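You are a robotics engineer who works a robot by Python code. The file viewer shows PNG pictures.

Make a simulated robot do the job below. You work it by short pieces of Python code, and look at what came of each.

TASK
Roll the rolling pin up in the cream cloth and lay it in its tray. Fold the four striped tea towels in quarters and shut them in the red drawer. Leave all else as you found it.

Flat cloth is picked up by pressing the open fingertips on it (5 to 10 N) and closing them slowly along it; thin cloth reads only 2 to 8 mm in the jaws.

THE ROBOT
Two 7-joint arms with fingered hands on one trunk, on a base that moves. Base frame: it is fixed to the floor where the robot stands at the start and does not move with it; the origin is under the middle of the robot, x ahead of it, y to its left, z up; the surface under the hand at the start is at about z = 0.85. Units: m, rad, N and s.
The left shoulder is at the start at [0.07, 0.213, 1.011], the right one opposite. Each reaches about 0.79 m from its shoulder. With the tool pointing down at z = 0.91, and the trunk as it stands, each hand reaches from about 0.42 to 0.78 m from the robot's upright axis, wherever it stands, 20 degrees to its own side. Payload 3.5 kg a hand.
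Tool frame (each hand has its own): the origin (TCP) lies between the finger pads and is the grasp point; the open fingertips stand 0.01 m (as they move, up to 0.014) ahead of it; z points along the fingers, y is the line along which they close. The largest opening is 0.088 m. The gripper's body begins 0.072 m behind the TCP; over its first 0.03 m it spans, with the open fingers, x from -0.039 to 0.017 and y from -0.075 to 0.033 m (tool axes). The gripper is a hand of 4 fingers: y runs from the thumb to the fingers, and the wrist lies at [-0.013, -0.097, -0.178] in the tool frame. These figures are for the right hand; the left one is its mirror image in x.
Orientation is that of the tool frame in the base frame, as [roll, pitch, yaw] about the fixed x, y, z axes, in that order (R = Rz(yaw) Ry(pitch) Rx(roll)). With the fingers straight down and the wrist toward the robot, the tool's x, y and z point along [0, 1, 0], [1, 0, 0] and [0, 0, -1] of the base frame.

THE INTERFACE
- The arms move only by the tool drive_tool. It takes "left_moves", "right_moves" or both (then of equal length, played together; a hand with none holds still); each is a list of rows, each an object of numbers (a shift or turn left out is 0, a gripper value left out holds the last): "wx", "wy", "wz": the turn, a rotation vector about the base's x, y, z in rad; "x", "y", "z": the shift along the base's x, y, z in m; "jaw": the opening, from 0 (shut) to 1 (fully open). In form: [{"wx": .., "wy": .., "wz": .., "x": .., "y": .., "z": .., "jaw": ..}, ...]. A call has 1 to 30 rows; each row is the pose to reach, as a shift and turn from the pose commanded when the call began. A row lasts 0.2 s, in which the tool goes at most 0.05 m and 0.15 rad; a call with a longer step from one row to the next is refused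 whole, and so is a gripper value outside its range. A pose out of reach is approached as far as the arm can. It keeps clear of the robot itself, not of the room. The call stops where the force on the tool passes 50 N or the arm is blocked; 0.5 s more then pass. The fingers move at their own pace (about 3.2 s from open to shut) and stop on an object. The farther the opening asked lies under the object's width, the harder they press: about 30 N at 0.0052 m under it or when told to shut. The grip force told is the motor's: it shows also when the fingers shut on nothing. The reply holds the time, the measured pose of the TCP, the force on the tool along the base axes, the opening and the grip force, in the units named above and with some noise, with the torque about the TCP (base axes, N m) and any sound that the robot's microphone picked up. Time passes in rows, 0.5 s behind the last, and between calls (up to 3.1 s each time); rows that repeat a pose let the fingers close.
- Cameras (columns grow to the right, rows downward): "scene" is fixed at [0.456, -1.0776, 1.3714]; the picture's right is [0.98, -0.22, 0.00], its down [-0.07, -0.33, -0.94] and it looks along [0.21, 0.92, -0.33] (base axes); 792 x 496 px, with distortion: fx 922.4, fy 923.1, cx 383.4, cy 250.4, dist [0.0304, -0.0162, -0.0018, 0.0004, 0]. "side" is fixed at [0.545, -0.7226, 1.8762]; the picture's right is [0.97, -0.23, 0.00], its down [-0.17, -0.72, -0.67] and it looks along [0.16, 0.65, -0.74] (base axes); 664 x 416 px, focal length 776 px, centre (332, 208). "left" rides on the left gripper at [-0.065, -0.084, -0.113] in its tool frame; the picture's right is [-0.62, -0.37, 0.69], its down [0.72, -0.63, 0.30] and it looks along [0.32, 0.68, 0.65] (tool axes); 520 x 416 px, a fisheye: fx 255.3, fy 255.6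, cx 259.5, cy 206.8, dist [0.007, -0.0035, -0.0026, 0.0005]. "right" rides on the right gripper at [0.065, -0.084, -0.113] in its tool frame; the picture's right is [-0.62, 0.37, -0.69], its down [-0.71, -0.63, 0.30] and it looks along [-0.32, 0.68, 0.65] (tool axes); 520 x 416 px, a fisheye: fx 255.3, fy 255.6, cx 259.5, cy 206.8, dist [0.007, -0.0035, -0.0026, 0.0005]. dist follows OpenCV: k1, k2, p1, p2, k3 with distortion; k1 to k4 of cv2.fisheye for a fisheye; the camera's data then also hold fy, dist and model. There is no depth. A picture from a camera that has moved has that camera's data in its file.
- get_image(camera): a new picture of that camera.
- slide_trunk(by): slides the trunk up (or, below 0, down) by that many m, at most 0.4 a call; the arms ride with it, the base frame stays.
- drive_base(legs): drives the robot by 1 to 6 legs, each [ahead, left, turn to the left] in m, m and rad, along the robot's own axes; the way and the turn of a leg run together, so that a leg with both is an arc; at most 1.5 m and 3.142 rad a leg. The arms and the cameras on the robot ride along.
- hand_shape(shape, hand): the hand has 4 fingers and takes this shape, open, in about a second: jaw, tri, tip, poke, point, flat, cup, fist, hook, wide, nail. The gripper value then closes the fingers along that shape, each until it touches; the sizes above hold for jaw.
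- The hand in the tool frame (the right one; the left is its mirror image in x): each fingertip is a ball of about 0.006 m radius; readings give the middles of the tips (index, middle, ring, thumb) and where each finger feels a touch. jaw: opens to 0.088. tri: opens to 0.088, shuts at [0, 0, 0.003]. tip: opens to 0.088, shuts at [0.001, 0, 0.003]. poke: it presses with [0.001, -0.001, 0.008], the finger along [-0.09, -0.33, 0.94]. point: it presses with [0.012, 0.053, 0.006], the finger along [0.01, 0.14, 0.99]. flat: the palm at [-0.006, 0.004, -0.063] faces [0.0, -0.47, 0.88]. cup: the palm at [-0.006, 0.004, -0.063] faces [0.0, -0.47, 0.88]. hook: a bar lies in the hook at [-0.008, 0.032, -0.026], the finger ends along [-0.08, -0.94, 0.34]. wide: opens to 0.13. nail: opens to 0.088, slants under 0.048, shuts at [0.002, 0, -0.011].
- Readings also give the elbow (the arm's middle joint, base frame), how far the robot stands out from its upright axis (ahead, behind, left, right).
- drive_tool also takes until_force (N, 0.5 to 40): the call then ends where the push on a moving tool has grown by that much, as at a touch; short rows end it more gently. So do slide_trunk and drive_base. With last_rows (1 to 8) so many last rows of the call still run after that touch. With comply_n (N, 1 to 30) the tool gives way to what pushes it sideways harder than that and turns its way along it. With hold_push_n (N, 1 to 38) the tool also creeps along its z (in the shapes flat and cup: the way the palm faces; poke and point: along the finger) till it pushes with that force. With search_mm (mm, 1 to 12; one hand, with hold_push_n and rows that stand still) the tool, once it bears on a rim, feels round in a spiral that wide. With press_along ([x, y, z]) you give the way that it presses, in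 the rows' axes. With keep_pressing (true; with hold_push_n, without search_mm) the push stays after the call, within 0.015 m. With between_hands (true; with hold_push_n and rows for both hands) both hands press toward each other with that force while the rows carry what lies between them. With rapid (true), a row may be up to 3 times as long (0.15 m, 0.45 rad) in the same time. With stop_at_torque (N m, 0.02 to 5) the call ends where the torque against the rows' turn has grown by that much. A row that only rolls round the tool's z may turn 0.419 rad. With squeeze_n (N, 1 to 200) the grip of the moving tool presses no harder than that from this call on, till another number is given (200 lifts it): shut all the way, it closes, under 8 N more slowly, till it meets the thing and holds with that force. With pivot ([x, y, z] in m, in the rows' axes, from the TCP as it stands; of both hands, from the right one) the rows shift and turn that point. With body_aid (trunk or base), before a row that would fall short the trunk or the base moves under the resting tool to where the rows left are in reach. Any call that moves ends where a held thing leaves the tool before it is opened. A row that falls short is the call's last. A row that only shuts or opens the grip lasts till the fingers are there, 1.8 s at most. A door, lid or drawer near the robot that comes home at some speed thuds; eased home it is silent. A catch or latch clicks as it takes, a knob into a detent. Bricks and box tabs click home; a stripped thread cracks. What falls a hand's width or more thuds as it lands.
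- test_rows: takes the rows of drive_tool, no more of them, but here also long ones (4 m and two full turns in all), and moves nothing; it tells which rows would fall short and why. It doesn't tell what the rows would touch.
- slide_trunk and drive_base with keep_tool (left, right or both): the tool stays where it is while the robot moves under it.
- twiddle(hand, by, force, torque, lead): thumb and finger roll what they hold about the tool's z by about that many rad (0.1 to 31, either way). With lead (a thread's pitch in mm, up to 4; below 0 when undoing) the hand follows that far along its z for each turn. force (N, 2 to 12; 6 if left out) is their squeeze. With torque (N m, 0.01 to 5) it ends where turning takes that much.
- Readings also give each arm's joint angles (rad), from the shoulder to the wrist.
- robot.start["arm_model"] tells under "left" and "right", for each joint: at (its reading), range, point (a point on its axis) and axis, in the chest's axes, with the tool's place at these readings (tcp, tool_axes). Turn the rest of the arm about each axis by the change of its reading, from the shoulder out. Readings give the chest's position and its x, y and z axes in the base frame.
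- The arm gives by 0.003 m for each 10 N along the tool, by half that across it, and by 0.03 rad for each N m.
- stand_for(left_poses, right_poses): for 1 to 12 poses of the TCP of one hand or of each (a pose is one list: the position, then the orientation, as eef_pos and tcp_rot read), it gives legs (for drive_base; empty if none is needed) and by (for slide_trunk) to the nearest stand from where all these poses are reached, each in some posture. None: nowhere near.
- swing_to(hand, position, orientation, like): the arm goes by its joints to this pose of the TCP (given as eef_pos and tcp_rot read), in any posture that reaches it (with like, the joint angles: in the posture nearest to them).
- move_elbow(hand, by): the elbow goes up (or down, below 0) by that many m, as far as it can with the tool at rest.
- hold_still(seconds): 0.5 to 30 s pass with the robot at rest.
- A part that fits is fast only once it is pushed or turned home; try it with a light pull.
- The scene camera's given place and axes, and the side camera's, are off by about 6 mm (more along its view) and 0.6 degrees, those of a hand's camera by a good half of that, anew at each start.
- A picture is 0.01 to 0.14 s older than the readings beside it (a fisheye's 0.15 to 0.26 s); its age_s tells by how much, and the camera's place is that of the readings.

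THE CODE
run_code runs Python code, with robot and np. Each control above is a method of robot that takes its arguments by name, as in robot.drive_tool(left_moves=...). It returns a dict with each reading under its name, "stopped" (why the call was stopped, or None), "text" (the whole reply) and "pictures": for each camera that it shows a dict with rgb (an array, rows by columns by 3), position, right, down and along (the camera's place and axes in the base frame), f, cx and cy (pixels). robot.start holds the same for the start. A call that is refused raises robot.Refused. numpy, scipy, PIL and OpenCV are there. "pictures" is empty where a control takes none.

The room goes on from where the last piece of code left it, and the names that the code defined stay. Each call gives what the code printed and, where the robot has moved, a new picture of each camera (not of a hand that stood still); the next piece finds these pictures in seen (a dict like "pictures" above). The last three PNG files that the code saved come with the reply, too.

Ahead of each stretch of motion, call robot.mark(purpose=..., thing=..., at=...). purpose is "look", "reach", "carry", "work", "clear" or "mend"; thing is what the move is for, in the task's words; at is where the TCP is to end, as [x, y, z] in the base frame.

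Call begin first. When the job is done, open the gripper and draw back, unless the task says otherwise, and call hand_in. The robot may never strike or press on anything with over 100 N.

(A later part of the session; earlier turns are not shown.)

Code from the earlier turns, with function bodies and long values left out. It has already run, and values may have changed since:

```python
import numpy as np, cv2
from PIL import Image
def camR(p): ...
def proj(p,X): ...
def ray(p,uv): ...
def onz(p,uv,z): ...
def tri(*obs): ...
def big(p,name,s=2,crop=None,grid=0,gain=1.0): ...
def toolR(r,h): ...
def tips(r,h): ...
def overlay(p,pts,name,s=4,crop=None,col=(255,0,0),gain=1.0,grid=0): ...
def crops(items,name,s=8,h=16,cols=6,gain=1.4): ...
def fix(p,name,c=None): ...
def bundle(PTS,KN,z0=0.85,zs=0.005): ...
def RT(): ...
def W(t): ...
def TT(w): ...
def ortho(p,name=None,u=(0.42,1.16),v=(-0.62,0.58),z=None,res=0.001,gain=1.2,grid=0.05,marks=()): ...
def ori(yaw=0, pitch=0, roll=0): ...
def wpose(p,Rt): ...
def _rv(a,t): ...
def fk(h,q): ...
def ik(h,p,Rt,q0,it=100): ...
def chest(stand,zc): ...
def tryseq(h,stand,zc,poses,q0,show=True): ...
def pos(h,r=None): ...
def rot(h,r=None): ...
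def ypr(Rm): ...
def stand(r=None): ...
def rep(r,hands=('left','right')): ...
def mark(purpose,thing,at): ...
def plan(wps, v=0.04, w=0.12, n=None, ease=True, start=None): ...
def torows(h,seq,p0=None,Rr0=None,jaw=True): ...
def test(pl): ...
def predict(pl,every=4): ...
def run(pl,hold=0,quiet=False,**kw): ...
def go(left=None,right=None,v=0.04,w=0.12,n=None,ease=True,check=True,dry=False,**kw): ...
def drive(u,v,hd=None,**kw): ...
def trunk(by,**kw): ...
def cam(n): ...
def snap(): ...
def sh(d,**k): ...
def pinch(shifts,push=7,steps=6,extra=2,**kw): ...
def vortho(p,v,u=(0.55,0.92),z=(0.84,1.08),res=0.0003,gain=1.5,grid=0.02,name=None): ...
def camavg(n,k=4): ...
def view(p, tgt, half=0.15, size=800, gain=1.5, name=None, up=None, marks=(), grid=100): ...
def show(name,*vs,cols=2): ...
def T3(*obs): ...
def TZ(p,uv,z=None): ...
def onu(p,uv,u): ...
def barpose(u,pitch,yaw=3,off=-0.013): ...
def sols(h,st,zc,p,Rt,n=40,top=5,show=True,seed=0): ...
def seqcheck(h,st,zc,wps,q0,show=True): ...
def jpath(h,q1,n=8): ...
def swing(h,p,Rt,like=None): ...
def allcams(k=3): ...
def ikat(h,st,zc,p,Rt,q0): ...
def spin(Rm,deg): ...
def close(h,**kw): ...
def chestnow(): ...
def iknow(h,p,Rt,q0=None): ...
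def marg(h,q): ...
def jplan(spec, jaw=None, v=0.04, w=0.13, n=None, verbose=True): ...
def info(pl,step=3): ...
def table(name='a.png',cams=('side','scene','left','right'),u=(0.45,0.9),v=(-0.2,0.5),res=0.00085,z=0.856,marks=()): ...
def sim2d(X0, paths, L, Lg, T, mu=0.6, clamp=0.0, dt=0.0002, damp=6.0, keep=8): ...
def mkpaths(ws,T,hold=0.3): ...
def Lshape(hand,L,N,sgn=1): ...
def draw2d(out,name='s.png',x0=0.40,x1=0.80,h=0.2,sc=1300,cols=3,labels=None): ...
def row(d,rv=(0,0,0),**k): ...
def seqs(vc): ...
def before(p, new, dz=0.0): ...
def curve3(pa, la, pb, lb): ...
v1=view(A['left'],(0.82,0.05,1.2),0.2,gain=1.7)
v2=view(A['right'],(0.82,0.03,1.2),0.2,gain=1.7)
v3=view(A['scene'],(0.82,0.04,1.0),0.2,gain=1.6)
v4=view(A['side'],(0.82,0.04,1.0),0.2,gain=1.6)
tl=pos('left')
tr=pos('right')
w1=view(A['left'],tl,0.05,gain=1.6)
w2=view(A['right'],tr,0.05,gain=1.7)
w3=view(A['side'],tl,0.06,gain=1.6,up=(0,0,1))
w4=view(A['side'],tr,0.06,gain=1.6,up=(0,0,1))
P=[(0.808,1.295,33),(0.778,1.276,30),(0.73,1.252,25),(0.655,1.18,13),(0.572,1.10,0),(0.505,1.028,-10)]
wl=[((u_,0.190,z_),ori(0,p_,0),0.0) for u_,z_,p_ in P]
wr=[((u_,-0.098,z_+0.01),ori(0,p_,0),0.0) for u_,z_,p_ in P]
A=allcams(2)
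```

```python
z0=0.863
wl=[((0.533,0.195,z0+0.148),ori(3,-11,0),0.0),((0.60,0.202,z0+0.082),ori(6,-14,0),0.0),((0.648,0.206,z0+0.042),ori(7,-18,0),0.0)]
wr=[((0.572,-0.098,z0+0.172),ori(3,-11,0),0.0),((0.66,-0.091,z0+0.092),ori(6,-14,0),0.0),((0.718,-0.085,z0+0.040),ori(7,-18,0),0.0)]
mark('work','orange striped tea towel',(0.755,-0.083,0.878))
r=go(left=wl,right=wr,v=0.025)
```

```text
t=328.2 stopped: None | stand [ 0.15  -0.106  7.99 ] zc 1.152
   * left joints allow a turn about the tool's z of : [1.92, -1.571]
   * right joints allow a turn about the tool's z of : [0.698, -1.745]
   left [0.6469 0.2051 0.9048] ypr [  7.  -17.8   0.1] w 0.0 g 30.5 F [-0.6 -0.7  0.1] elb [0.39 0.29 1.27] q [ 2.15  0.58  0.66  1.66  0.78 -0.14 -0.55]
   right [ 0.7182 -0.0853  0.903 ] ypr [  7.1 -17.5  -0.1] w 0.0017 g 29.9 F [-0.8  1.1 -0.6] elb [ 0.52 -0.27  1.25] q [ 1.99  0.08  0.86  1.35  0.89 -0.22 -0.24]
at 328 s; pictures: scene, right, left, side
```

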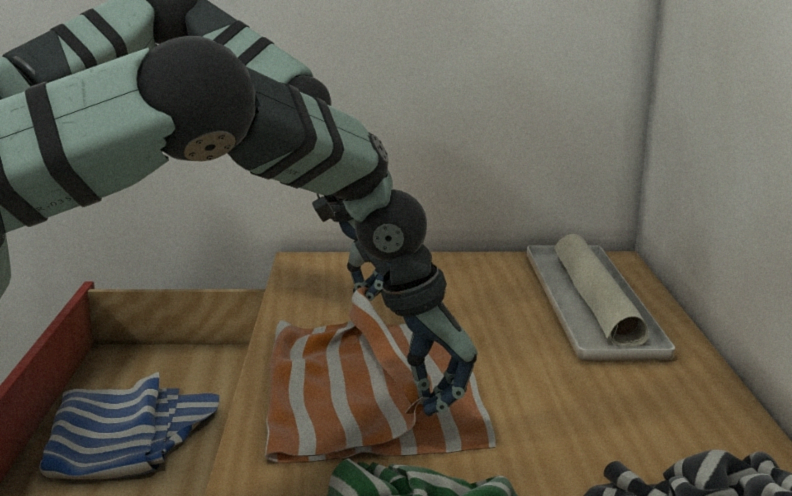

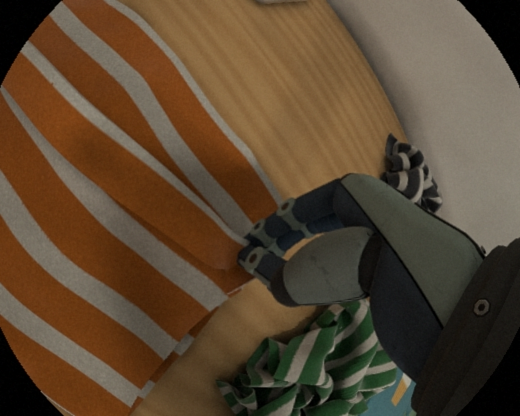

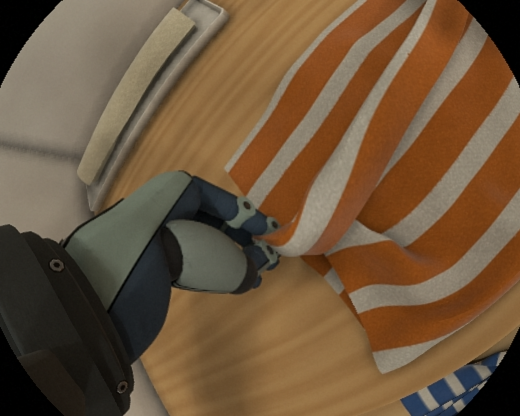

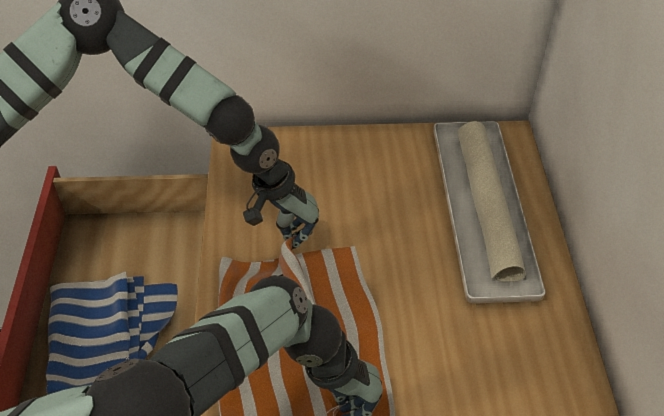

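```python
A=allcams(2)
table(u=(0.45,0.87),v=(-0.2,0.3),res=0.0007,z=0.857)
```

```text
at 328 s; pictures: a.png
```

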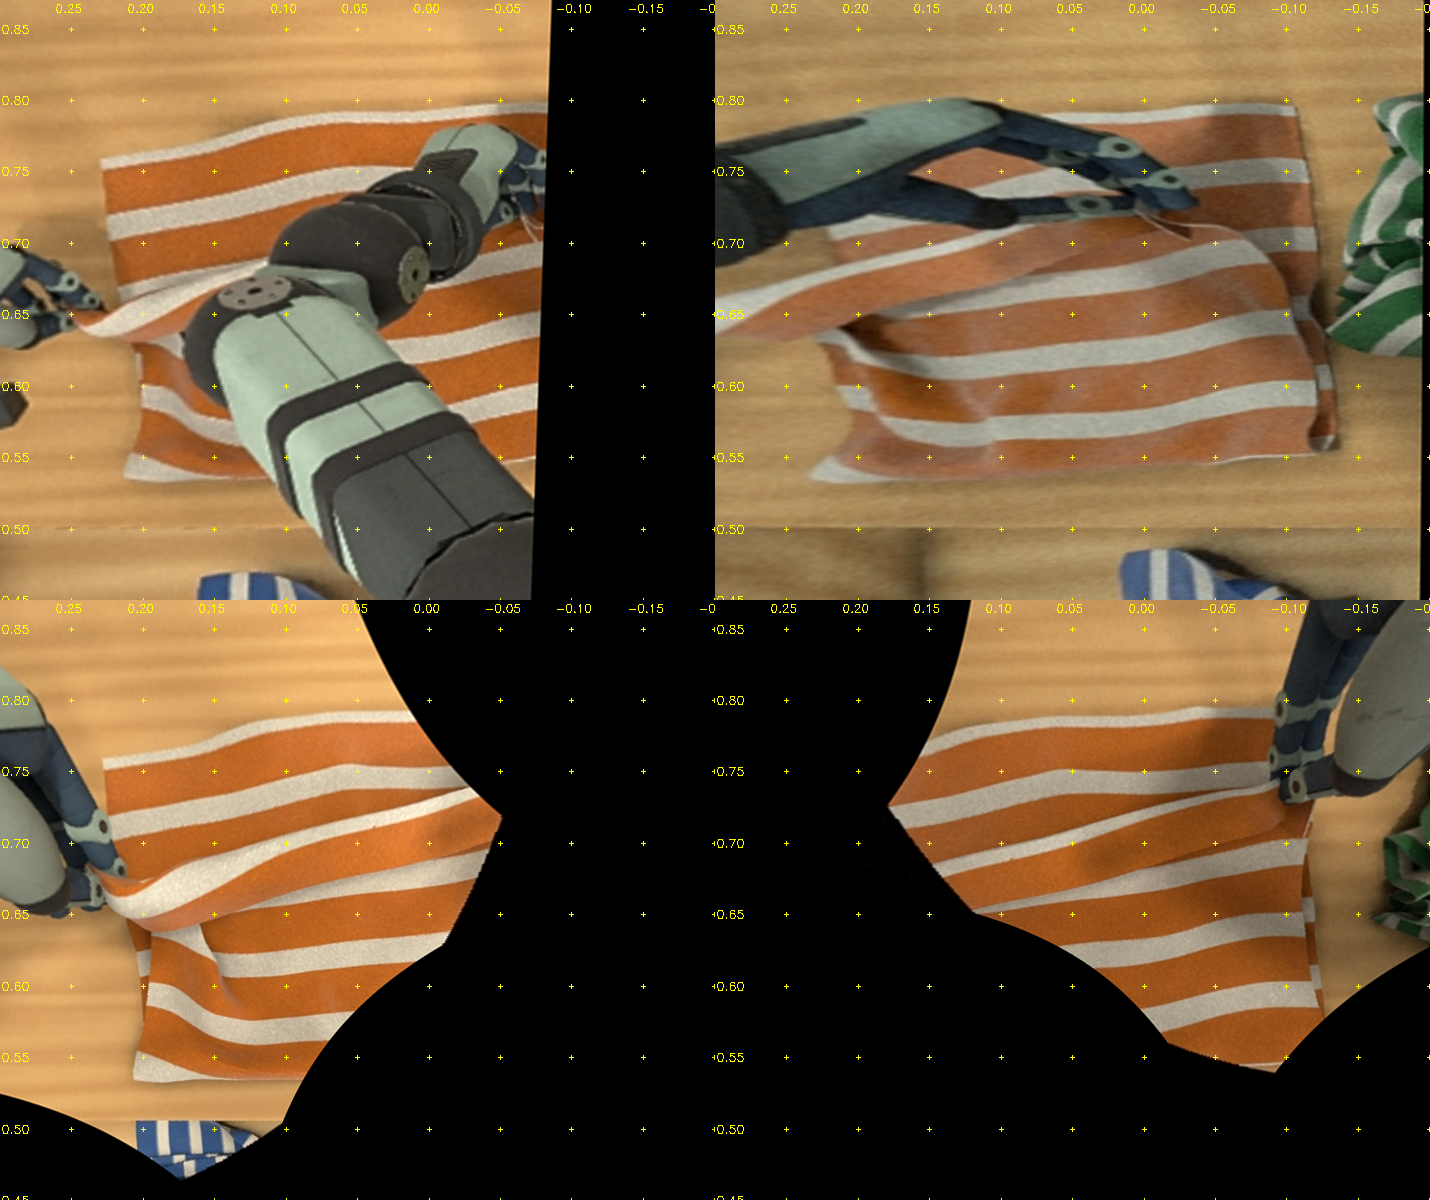

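```python
mark('work','orange striped tea towel',(0.757,-0.083,0.877))
r=go(left=[((0.686,0.209,0.880),ori(7,-20,0),0.0)],right=[((0.757,-0.083,0.878),ori(7,-20,0),0.0)],v=0.015,quiet=True)
mark('clear','orange striped tea towel',(0.83,-0.075,0.88))
wl=[((0.690,0.209,0.879),ori(7,-17,0),0.12),((0.715,0.211,0.877),ori(7,-8,0),0.3),((0.785,0.217,0.877),ori(7,0,0),0.34)]
wr=[((0.760,-0.083,0.877),ori(7,-17,0),0.12),((0.780,-0.081,0.875),ori(7,-8,0),0.3),((0.825,-0.076,0.875),ori(7,0,0),0.34)]
r=go(left=wl,right=wr,n=10)
```

```text
t=333.1 stopped: None | stand [ 0.15  -0.106  7.99 ] zc 1.153
   * left joints allow a turn about the tool's z of : [1.047, -0.873]
   * right joints allow a turn about the tool's z of : [0.524, -1.222]
   left [0.7851 0.2173 0.8764] ypr [ 7.2 -0.1 -0.2] w 0.0267 g 0.1 F [-0.5 -0.4  0.3] elb [0.44 0.25 1.21] q [ 1.87  0.42  0.69  1.18  0.5  -0.03 -0.65]
   right [ 0.8247 -0.0755  0.8751] ypr [ 7.1 -0.4  0.1] w 0.0281 g 0.1 F [-1.   0.8 -0.4] elb [ 0.53 -0.25  1.2 ] q [ 1.82 -0.02  0.72  1.01  0.67 -0.03 -0.33]
at 333 s; pictures: scene, right, left, side
```

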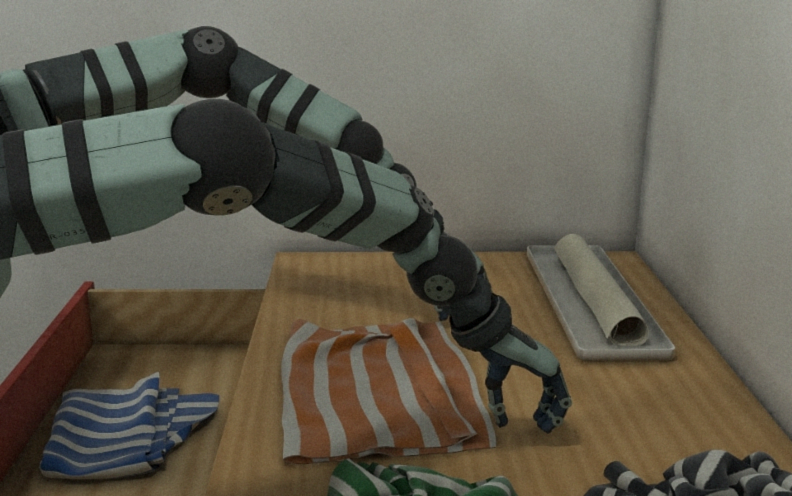

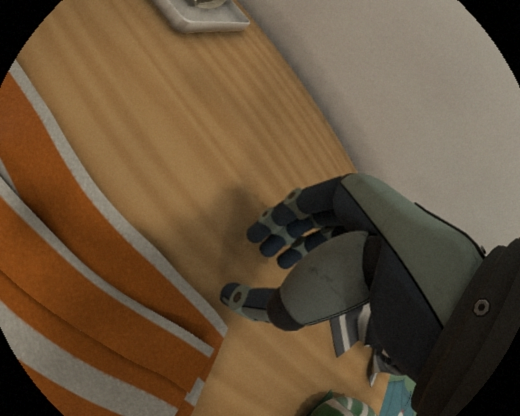

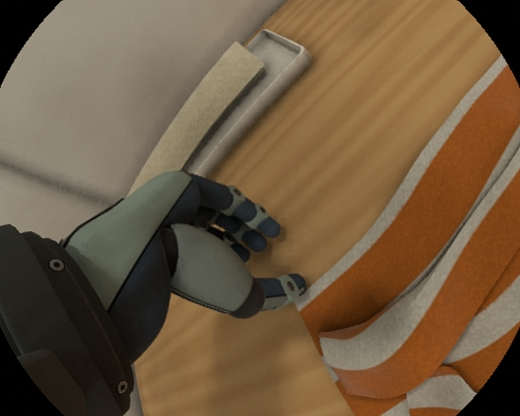

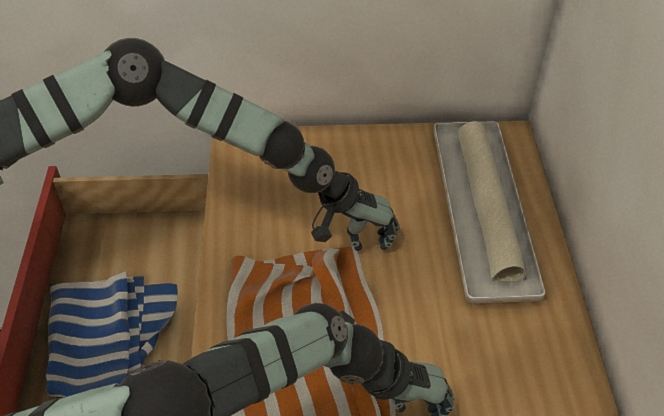

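```python
A=allcams(2)
table(u=(0.45,0.87),v=(-0.2,0.3),res=0.0007,z=0.857)
```

```text
at 333 s; pictures: a.png
```

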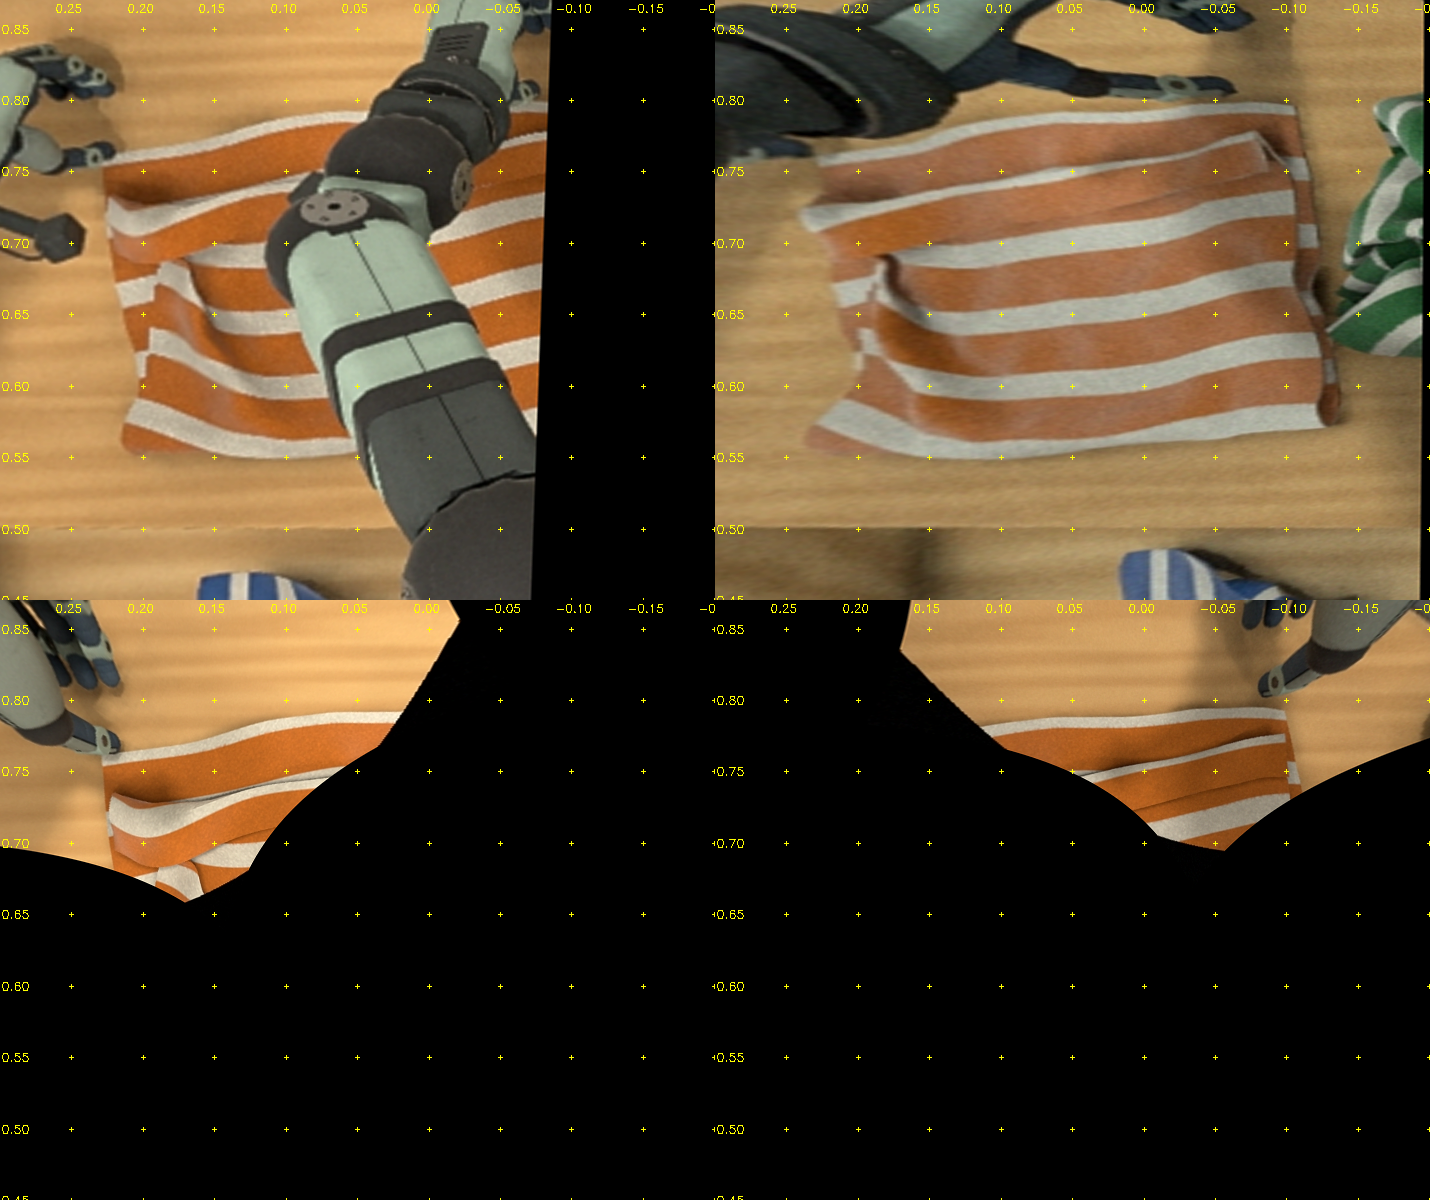

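```python
v1=view(A['left'],(0.70,0.19,0.865),0.06,gain=1.6); v2=view(A['right'],(0.755,-0.085,0.86),0.05,gain=1.7); v3=view(A['side'],(0.69,0.19,0.865),0.07,gain=1.6,up=(0,0,1)); v4=view(A['scene'],(0.755,-0.085,0.86),0.05,gain=1.6)
v5=view(A['scene'],(0.69,0.19,0.865),0.07,gain=1.6)
show('c.png',v1,v2,v3,v4); show('b.png',v5)
```

```text
at 333 s; pictures: c.png, b.png
```

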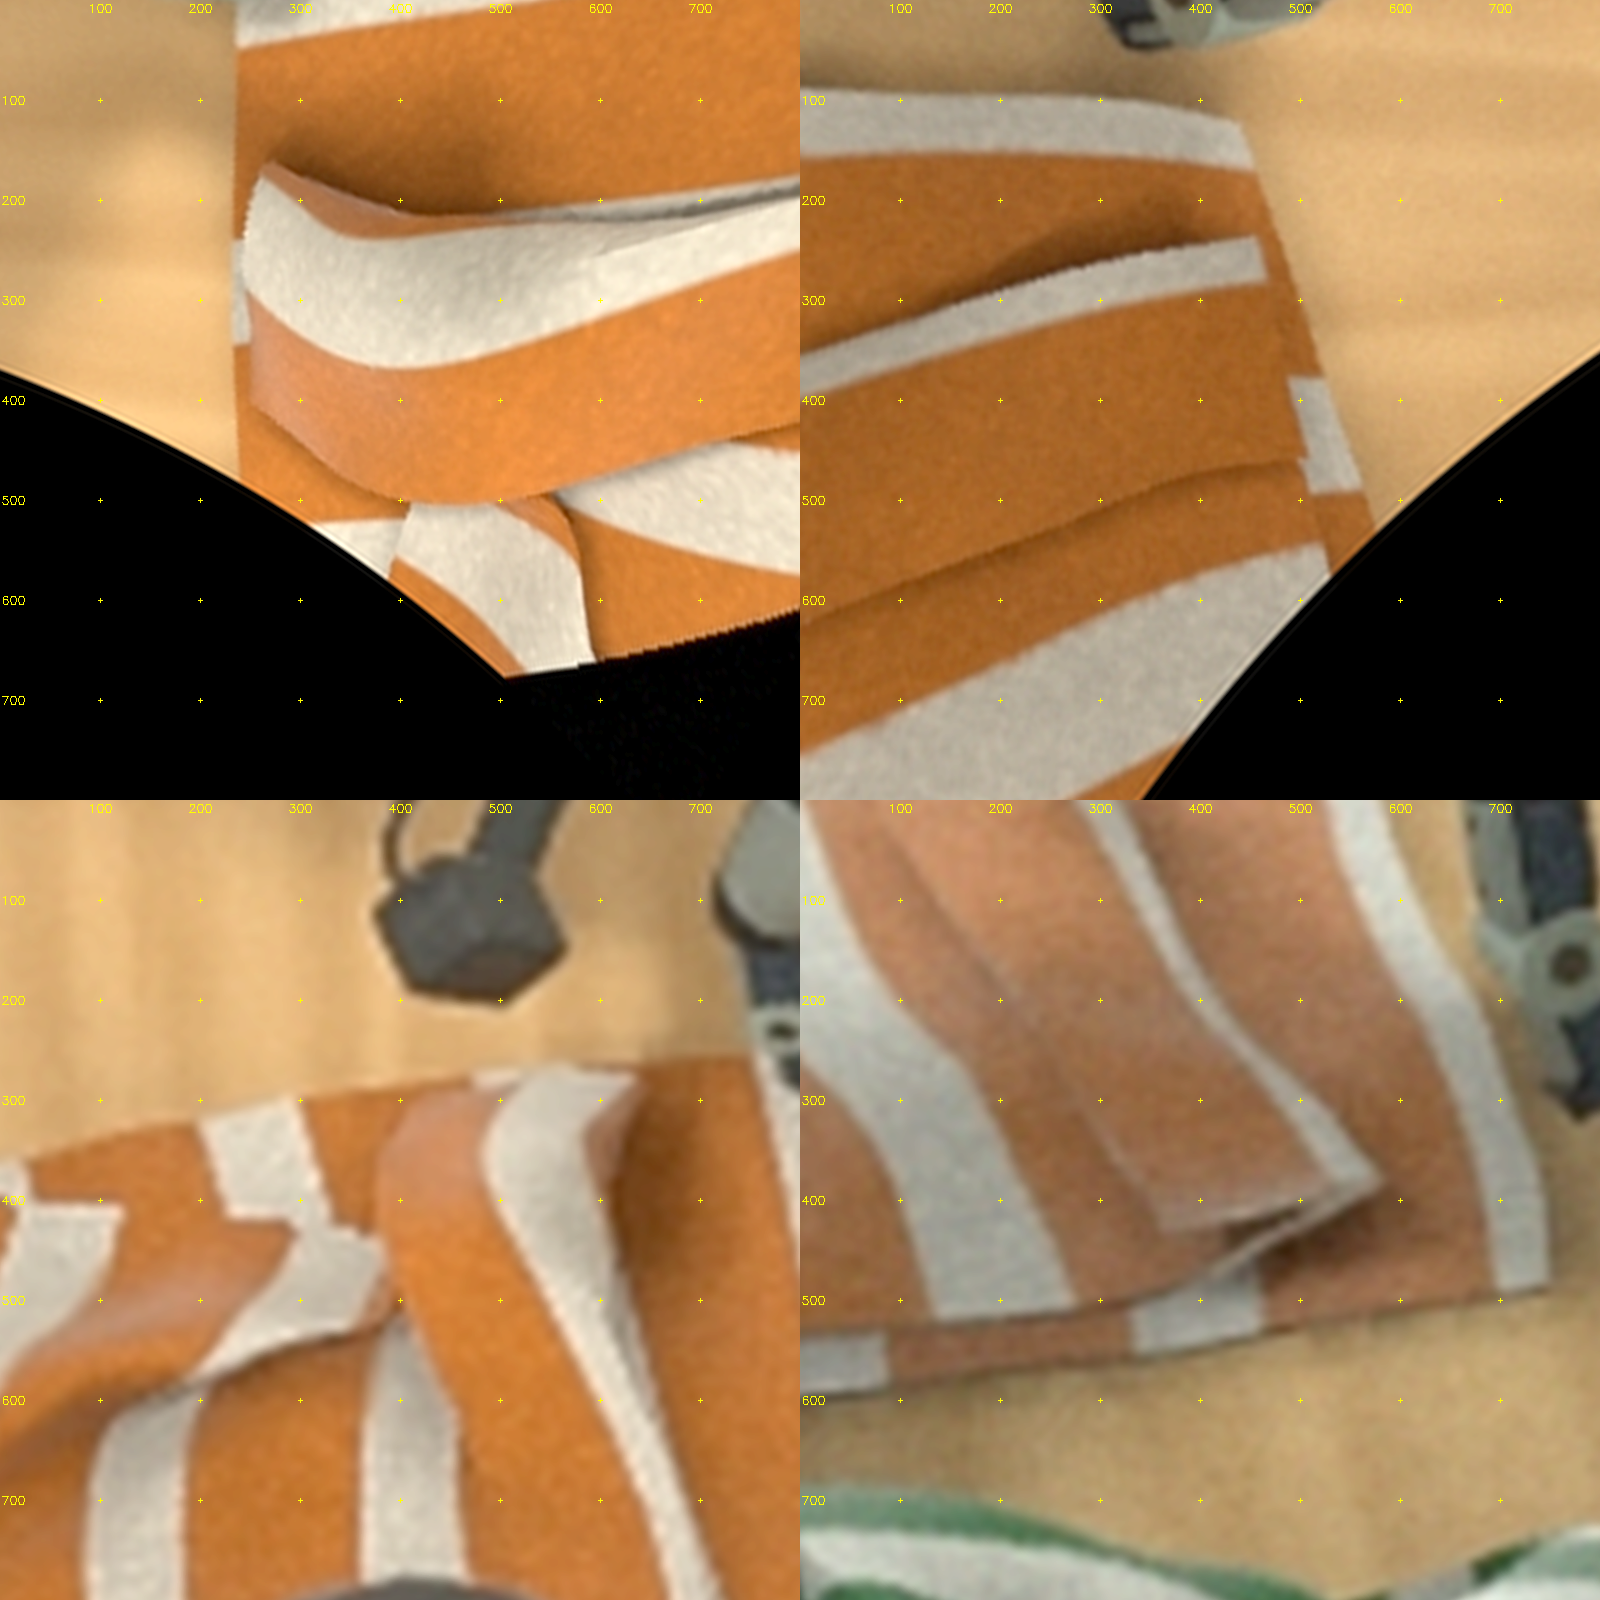

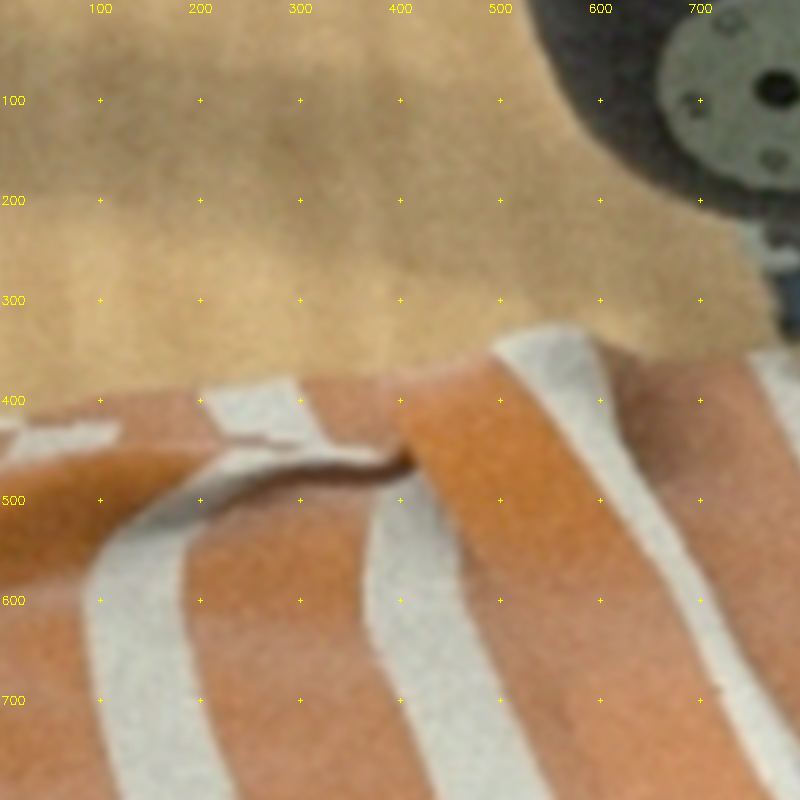

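```python
s=open('lib.py').read(); print(s[:9000])
import inspect
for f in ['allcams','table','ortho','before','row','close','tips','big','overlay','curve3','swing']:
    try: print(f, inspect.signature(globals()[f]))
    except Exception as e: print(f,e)
A=allcams(4)
print(A.keys())
show('b.png',view(A['left'],(0.70,0.19,0.86),0.09,700),view(A['right'],(0.73,-0.05,0.86),0.12,700),view(A['scene'],(0.68,0.07,0.86),0.2,700),view(A['side'],(0.68,0.07,0.86),0.2,700))
```

```text
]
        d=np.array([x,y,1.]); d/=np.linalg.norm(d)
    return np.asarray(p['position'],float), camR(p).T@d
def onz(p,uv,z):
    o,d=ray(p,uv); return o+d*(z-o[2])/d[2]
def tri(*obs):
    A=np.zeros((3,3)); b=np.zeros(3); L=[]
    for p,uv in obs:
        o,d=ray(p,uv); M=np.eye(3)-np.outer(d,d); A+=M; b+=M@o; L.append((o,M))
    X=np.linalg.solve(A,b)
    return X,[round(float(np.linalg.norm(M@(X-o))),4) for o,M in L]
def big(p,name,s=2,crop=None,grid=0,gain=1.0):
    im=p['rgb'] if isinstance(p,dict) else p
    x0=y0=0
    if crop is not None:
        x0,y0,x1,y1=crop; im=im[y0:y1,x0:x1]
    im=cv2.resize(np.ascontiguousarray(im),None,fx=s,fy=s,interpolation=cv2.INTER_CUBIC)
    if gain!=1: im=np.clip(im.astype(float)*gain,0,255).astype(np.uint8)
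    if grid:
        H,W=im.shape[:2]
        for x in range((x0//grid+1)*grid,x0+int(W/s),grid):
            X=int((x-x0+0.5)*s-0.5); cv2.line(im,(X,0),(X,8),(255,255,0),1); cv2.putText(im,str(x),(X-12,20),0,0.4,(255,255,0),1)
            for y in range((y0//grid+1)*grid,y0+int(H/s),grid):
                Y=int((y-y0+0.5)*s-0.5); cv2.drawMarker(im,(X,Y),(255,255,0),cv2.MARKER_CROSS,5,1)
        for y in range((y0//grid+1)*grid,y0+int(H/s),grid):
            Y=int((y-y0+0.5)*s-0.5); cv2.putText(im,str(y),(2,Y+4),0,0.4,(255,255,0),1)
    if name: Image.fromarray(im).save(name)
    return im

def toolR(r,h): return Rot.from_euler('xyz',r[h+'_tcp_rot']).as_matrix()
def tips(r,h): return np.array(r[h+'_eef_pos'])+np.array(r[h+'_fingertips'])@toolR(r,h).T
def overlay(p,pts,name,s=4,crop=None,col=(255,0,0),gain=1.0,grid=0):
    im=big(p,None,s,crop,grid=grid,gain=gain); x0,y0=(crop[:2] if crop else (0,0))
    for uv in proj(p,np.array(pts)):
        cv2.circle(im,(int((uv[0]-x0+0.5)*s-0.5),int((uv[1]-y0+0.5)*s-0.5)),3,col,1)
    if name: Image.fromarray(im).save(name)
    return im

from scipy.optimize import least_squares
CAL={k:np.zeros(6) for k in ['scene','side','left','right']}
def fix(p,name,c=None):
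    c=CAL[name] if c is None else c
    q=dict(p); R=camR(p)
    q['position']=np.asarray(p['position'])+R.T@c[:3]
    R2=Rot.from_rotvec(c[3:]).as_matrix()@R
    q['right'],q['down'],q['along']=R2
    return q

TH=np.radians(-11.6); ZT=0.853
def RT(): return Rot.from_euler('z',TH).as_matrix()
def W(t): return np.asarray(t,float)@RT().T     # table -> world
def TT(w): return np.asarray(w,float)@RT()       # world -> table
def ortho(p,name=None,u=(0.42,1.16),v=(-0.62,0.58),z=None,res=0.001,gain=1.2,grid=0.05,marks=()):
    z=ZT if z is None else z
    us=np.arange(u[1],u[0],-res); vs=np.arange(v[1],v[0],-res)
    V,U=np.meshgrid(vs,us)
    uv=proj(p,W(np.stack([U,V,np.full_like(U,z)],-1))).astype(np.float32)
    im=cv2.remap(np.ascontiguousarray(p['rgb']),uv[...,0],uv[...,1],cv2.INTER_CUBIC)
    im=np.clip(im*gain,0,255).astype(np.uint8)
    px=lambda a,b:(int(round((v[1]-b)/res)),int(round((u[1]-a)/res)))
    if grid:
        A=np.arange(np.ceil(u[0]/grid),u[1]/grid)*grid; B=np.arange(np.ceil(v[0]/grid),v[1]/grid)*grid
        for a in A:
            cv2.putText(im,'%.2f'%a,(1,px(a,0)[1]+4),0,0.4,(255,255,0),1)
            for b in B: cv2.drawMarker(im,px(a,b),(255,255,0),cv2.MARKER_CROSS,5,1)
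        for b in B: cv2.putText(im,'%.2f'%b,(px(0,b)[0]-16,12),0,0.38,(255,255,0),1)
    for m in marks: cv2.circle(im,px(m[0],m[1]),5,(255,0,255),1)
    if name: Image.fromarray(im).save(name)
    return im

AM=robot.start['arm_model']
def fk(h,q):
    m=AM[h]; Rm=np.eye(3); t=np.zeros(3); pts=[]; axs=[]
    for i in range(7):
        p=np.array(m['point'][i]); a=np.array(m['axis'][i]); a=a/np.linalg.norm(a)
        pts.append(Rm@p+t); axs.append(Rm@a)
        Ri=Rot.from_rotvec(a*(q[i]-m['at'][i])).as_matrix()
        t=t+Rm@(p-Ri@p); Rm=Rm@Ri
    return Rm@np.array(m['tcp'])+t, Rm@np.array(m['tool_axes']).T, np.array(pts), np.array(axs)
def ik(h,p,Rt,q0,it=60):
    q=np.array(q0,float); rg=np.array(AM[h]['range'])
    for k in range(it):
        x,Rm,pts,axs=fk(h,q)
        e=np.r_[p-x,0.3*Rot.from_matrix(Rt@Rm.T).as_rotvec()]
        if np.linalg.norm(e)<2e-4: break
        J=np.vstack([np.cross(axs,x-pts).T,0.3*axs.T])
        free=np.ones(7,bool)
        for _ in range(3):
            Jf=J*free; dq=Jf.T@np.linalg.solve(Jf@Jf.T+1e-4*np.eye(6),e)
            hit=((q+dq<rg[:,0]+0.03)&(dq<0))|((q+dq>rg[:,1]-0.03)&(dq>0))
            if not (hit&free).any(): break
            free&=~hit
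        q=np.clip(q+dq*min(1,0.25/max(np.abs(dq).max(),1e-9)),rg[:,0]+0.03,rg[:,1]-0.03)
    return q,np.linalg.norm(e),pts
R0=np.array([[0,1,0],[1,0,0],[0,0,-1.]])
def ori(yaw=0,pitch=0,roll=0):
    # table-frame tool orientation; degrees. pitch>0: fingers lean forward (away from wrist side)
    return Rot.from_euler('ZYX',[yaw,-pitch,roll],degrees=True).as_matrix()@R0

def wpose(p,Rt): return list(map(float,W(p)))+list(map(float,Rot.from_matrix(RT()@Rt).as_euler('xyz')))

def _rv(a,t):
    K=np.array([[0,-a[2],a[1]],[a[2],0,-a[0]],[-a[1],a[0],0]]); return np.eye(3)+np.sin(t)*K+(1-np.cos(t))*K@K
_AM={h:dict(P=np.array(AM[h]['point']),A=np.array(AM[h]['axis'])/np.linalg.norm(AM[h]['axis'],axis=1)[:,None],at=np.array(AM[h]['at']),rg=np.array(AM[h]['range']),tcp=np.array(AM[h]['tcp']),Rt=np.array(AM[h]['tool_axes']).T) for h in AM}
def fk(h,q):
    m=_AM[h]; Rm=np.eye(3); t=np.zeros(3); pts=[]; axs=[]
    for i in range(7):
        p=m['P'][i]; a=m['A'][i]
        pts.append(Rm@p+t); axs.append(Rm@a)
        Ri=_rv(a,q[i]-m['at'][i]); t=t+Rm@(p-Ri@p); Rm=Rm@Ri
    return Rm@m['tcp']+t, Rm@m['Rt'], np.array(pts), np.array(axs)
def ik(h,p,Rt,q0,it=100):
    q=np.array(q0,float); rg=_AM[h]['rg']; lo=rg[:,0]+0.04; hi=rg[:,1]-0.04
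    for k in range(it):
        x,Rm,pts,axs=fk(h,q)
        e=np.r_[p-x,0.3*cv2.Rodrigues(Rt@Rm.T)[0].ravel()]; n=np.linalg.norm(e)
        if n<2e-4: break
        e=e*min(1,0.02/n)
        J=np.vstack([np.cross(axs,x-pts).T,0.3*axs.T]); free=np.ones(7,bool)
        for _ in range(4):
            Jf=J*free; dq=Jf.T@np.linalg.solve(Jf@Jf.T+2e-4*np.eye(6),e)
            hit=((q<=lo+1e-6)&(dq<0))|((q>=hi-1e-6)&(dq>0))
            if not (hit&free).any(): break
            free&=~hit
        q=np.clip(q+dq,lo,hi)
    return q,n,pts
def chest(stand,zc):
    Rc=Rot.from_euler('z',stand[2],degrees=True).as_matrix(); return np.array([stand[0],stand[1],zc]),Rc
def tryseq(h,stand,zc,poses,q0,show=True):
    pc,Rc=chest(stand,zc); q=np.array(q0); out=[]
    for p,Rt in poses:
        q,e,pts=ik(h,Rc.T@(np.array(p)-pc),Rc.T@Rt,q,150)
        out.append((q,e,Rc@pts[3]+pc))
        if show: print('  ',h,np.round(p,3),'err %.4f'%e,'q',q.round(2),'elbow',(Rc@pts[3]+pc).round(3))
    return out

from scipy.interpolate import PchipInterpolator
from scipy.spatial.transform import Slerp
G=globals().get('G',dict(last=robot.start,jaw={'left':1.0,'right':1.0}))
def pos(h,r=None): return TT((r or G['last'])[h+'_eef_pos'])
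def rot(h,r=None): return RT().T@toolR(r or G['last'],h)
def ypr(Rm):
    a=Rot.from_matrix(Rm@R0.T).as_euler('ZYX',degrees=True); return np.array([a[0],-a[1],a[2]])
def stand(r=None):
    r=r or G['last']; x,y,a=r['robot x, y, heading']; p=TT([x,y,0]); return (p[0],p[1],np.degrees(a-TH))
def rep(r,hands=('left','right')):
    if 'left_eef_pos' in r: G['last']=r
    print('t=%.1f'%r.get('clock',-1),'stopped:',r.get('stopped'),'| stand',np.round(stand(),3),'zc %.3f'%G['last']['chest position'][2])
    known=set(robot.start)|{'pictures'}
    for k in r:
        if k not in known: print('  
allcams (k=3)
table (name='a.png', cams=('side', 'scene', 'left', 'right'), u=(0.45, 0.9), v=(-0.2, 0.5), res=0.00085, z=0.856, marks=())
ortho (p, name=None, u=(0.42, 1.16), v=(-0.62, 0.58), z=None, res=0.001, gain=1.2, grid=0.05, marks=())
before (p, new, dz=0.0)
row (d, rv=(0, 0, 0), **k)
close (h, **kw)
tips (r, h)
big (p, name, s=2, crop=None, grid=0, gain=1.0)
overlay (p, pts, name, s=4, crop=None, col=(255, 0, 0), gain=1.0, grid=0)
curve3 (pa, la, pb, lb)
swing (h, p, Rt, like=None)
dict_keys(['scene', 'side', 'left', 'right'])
at 333 s; pictures: b.png
```

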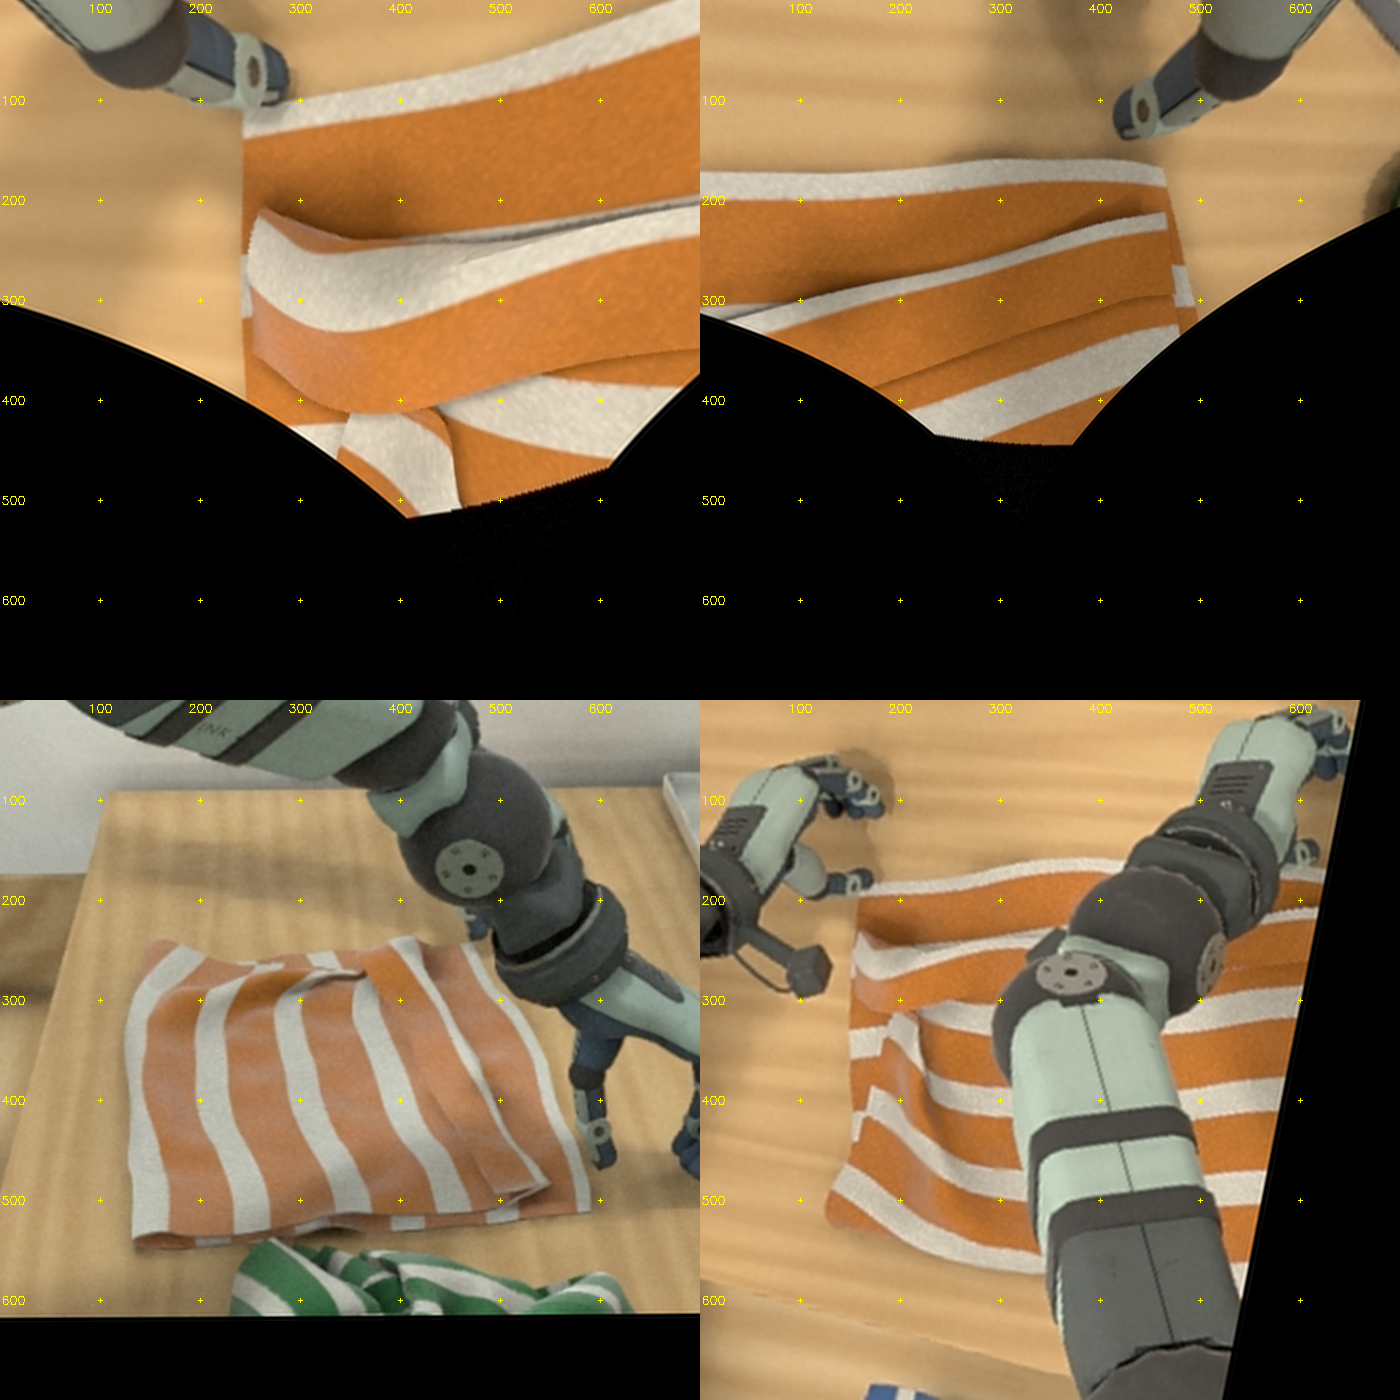

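```python
V1=view(A['left'],(0.705,0.2,0.865),0.05,700); V2=view(A['scene'],(0.705,0.2,0.865),0.06,700); V3=view(A['side'],(0.705,0.2,0.865),0.06,700); V4=view(A['right'],(0.705,0.2,0.865),0.08,700)
show('b.png',V1,V2,V3,V4)
im=np.vstack([np.hstack([A['scene']['rgb'],np.pad(A['side']['rgb'],((0,80),(0,0),(0,0)))]),np.pad(np.hstack([A['left']['rgb'],A['right']['rgb']]),((0,0),(0,792+664-1040),(0,0)))])
Image.fromarray(im).save('a.png')
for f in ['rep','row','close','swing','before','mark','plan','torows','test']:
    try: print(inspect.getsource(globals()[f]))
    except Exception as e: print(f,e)
i=s.find('def rep'); print(s[i:i+4500])
```

```text
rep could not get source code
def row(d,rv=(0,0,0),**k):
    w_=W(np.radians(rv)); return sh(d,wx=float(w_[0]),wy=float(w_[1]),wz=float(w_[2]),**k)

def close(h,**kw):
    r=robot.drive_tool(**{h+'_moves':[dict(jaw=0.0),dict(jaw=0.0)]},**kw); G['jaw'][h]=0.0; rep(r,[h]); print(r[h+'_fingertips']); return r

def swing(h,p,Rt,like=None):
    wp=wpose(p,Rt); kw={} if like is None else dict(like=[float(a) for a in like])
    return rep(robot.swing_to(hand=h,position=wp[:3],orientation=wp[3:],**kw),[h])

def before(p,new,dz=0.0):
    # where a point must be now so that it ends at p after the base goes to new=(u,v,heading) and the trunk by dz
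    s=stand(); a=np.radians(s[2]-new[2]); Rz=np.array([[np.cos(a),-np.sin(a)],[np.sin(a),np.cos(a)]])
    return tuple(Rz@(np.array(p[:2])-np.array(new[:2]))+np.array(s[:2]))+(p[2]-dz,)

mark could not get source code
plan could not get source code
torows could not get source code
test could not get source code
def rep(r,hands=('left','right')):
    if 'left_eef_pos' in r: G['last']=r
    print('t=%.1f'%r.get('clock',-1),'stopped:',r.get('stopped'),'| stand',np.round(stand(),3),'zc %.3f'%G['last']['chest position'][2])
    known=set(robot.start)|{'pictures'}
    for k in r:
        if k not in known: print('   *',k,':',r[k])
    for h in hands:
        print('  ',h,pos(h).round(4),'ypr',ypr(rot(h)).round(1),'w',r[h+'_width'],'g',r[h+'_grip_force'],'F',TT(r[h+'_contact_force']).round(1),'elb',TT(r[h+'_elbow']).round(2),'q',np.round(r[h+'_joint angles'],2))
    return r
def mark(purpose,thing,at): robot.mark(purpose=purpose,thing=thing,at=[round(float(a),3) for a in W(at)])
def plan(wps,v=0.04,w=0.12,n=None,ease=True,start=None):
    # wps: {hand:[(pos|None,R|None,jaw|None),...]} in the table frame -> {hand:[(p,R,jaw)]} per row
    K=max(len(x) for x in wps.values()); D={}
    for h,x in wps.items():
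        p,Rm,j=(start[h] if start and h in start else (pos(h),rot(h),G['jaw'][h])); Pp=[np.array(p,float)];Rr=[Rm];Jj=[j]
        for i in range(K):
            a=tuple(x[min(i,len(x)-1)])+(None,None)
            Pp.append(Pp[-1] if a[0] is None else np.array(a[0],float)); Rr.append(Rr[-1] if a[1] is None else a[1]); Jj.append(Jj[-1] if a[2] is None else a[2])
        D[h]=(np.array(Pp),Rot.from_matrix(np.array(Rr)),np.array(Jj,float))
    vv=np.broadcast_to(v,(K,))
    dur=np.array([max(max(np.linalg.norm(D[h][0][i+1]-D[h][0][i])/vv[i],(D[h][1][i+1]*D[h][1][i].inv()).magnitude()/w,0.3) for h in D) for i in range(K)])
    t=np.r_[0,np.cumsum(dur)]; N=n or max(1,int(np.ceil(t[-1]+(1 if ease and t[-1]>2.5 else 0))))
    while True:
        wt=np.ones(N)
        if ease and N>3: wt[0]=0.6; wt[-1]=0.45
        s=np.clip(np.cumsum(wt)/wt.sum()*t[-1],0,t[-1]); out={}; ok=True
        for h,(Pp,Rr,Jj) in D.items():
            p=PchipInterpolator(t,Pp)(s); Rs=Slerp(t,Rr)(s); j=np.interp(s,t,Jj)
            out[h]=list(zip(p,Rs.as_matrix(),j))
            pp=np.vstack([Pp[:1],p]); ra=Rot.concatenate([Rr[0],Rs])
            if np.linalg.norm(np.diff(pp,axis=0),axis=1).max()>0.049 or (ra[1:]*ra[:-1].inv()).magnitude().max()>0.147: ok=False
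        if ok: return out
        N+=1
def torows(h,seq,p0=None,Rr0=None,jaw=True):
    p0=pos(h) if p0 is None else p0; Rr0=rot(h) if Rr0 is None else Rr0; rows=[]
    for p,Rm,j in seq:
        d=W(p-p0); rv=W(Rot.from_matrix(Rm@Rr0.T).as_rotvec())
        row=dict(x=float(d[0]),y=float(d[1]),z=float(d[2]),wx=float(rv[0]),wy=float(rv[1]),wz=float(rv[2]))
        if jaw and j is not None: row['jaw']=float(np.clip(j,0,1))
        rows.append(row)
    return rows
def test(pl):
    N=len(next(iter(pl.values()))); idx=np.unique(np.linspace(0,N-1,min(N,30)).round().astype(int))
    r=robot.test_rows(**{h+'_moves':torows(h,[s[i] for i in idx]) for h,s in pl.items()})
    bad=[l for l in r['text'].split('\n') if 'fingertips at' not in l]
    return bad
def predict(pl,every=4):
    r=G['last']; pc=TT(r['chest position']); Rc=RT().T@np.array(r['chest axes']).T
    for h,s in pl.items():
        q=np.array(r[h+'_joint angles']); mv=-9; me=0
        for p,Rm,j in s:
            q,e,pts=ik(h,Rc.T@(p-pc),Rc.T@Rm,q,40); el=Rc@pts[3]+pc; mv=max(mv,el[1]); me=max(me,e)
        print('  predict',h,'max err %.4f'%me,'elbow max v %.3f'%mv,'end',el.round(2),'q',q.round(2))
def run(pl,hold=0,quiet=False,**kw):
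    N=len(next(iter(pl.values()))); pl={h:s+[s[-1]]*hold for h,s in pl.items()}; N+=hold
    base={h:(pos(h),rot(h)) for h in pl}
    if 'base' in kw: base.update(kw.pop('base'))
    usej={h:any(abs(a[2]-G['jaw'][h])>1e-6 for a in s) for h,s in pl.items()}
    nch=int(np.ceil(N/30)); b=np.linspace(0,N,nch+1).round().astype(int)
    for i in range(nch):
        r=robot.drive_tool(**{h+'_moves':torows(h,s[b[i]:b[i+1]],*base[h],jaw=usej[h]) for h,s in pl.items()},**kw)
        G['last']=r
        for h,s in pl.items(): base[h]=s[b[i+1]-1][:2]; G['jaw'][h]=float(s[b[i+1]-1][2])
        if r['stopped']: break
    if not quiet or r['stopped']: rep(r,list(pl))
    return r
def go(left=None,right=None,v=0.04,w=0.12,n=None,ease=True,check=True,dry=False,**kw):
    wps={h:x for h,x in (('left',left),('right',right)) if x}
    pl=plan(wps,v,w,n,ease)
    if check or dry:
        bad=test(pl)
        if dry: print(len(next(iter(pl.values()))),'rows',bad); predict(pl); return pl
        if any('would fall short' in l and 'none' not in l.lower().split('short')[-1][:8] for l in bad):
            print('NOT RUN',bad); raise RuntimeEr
at 333 s; pictures: b.png, a.png
```

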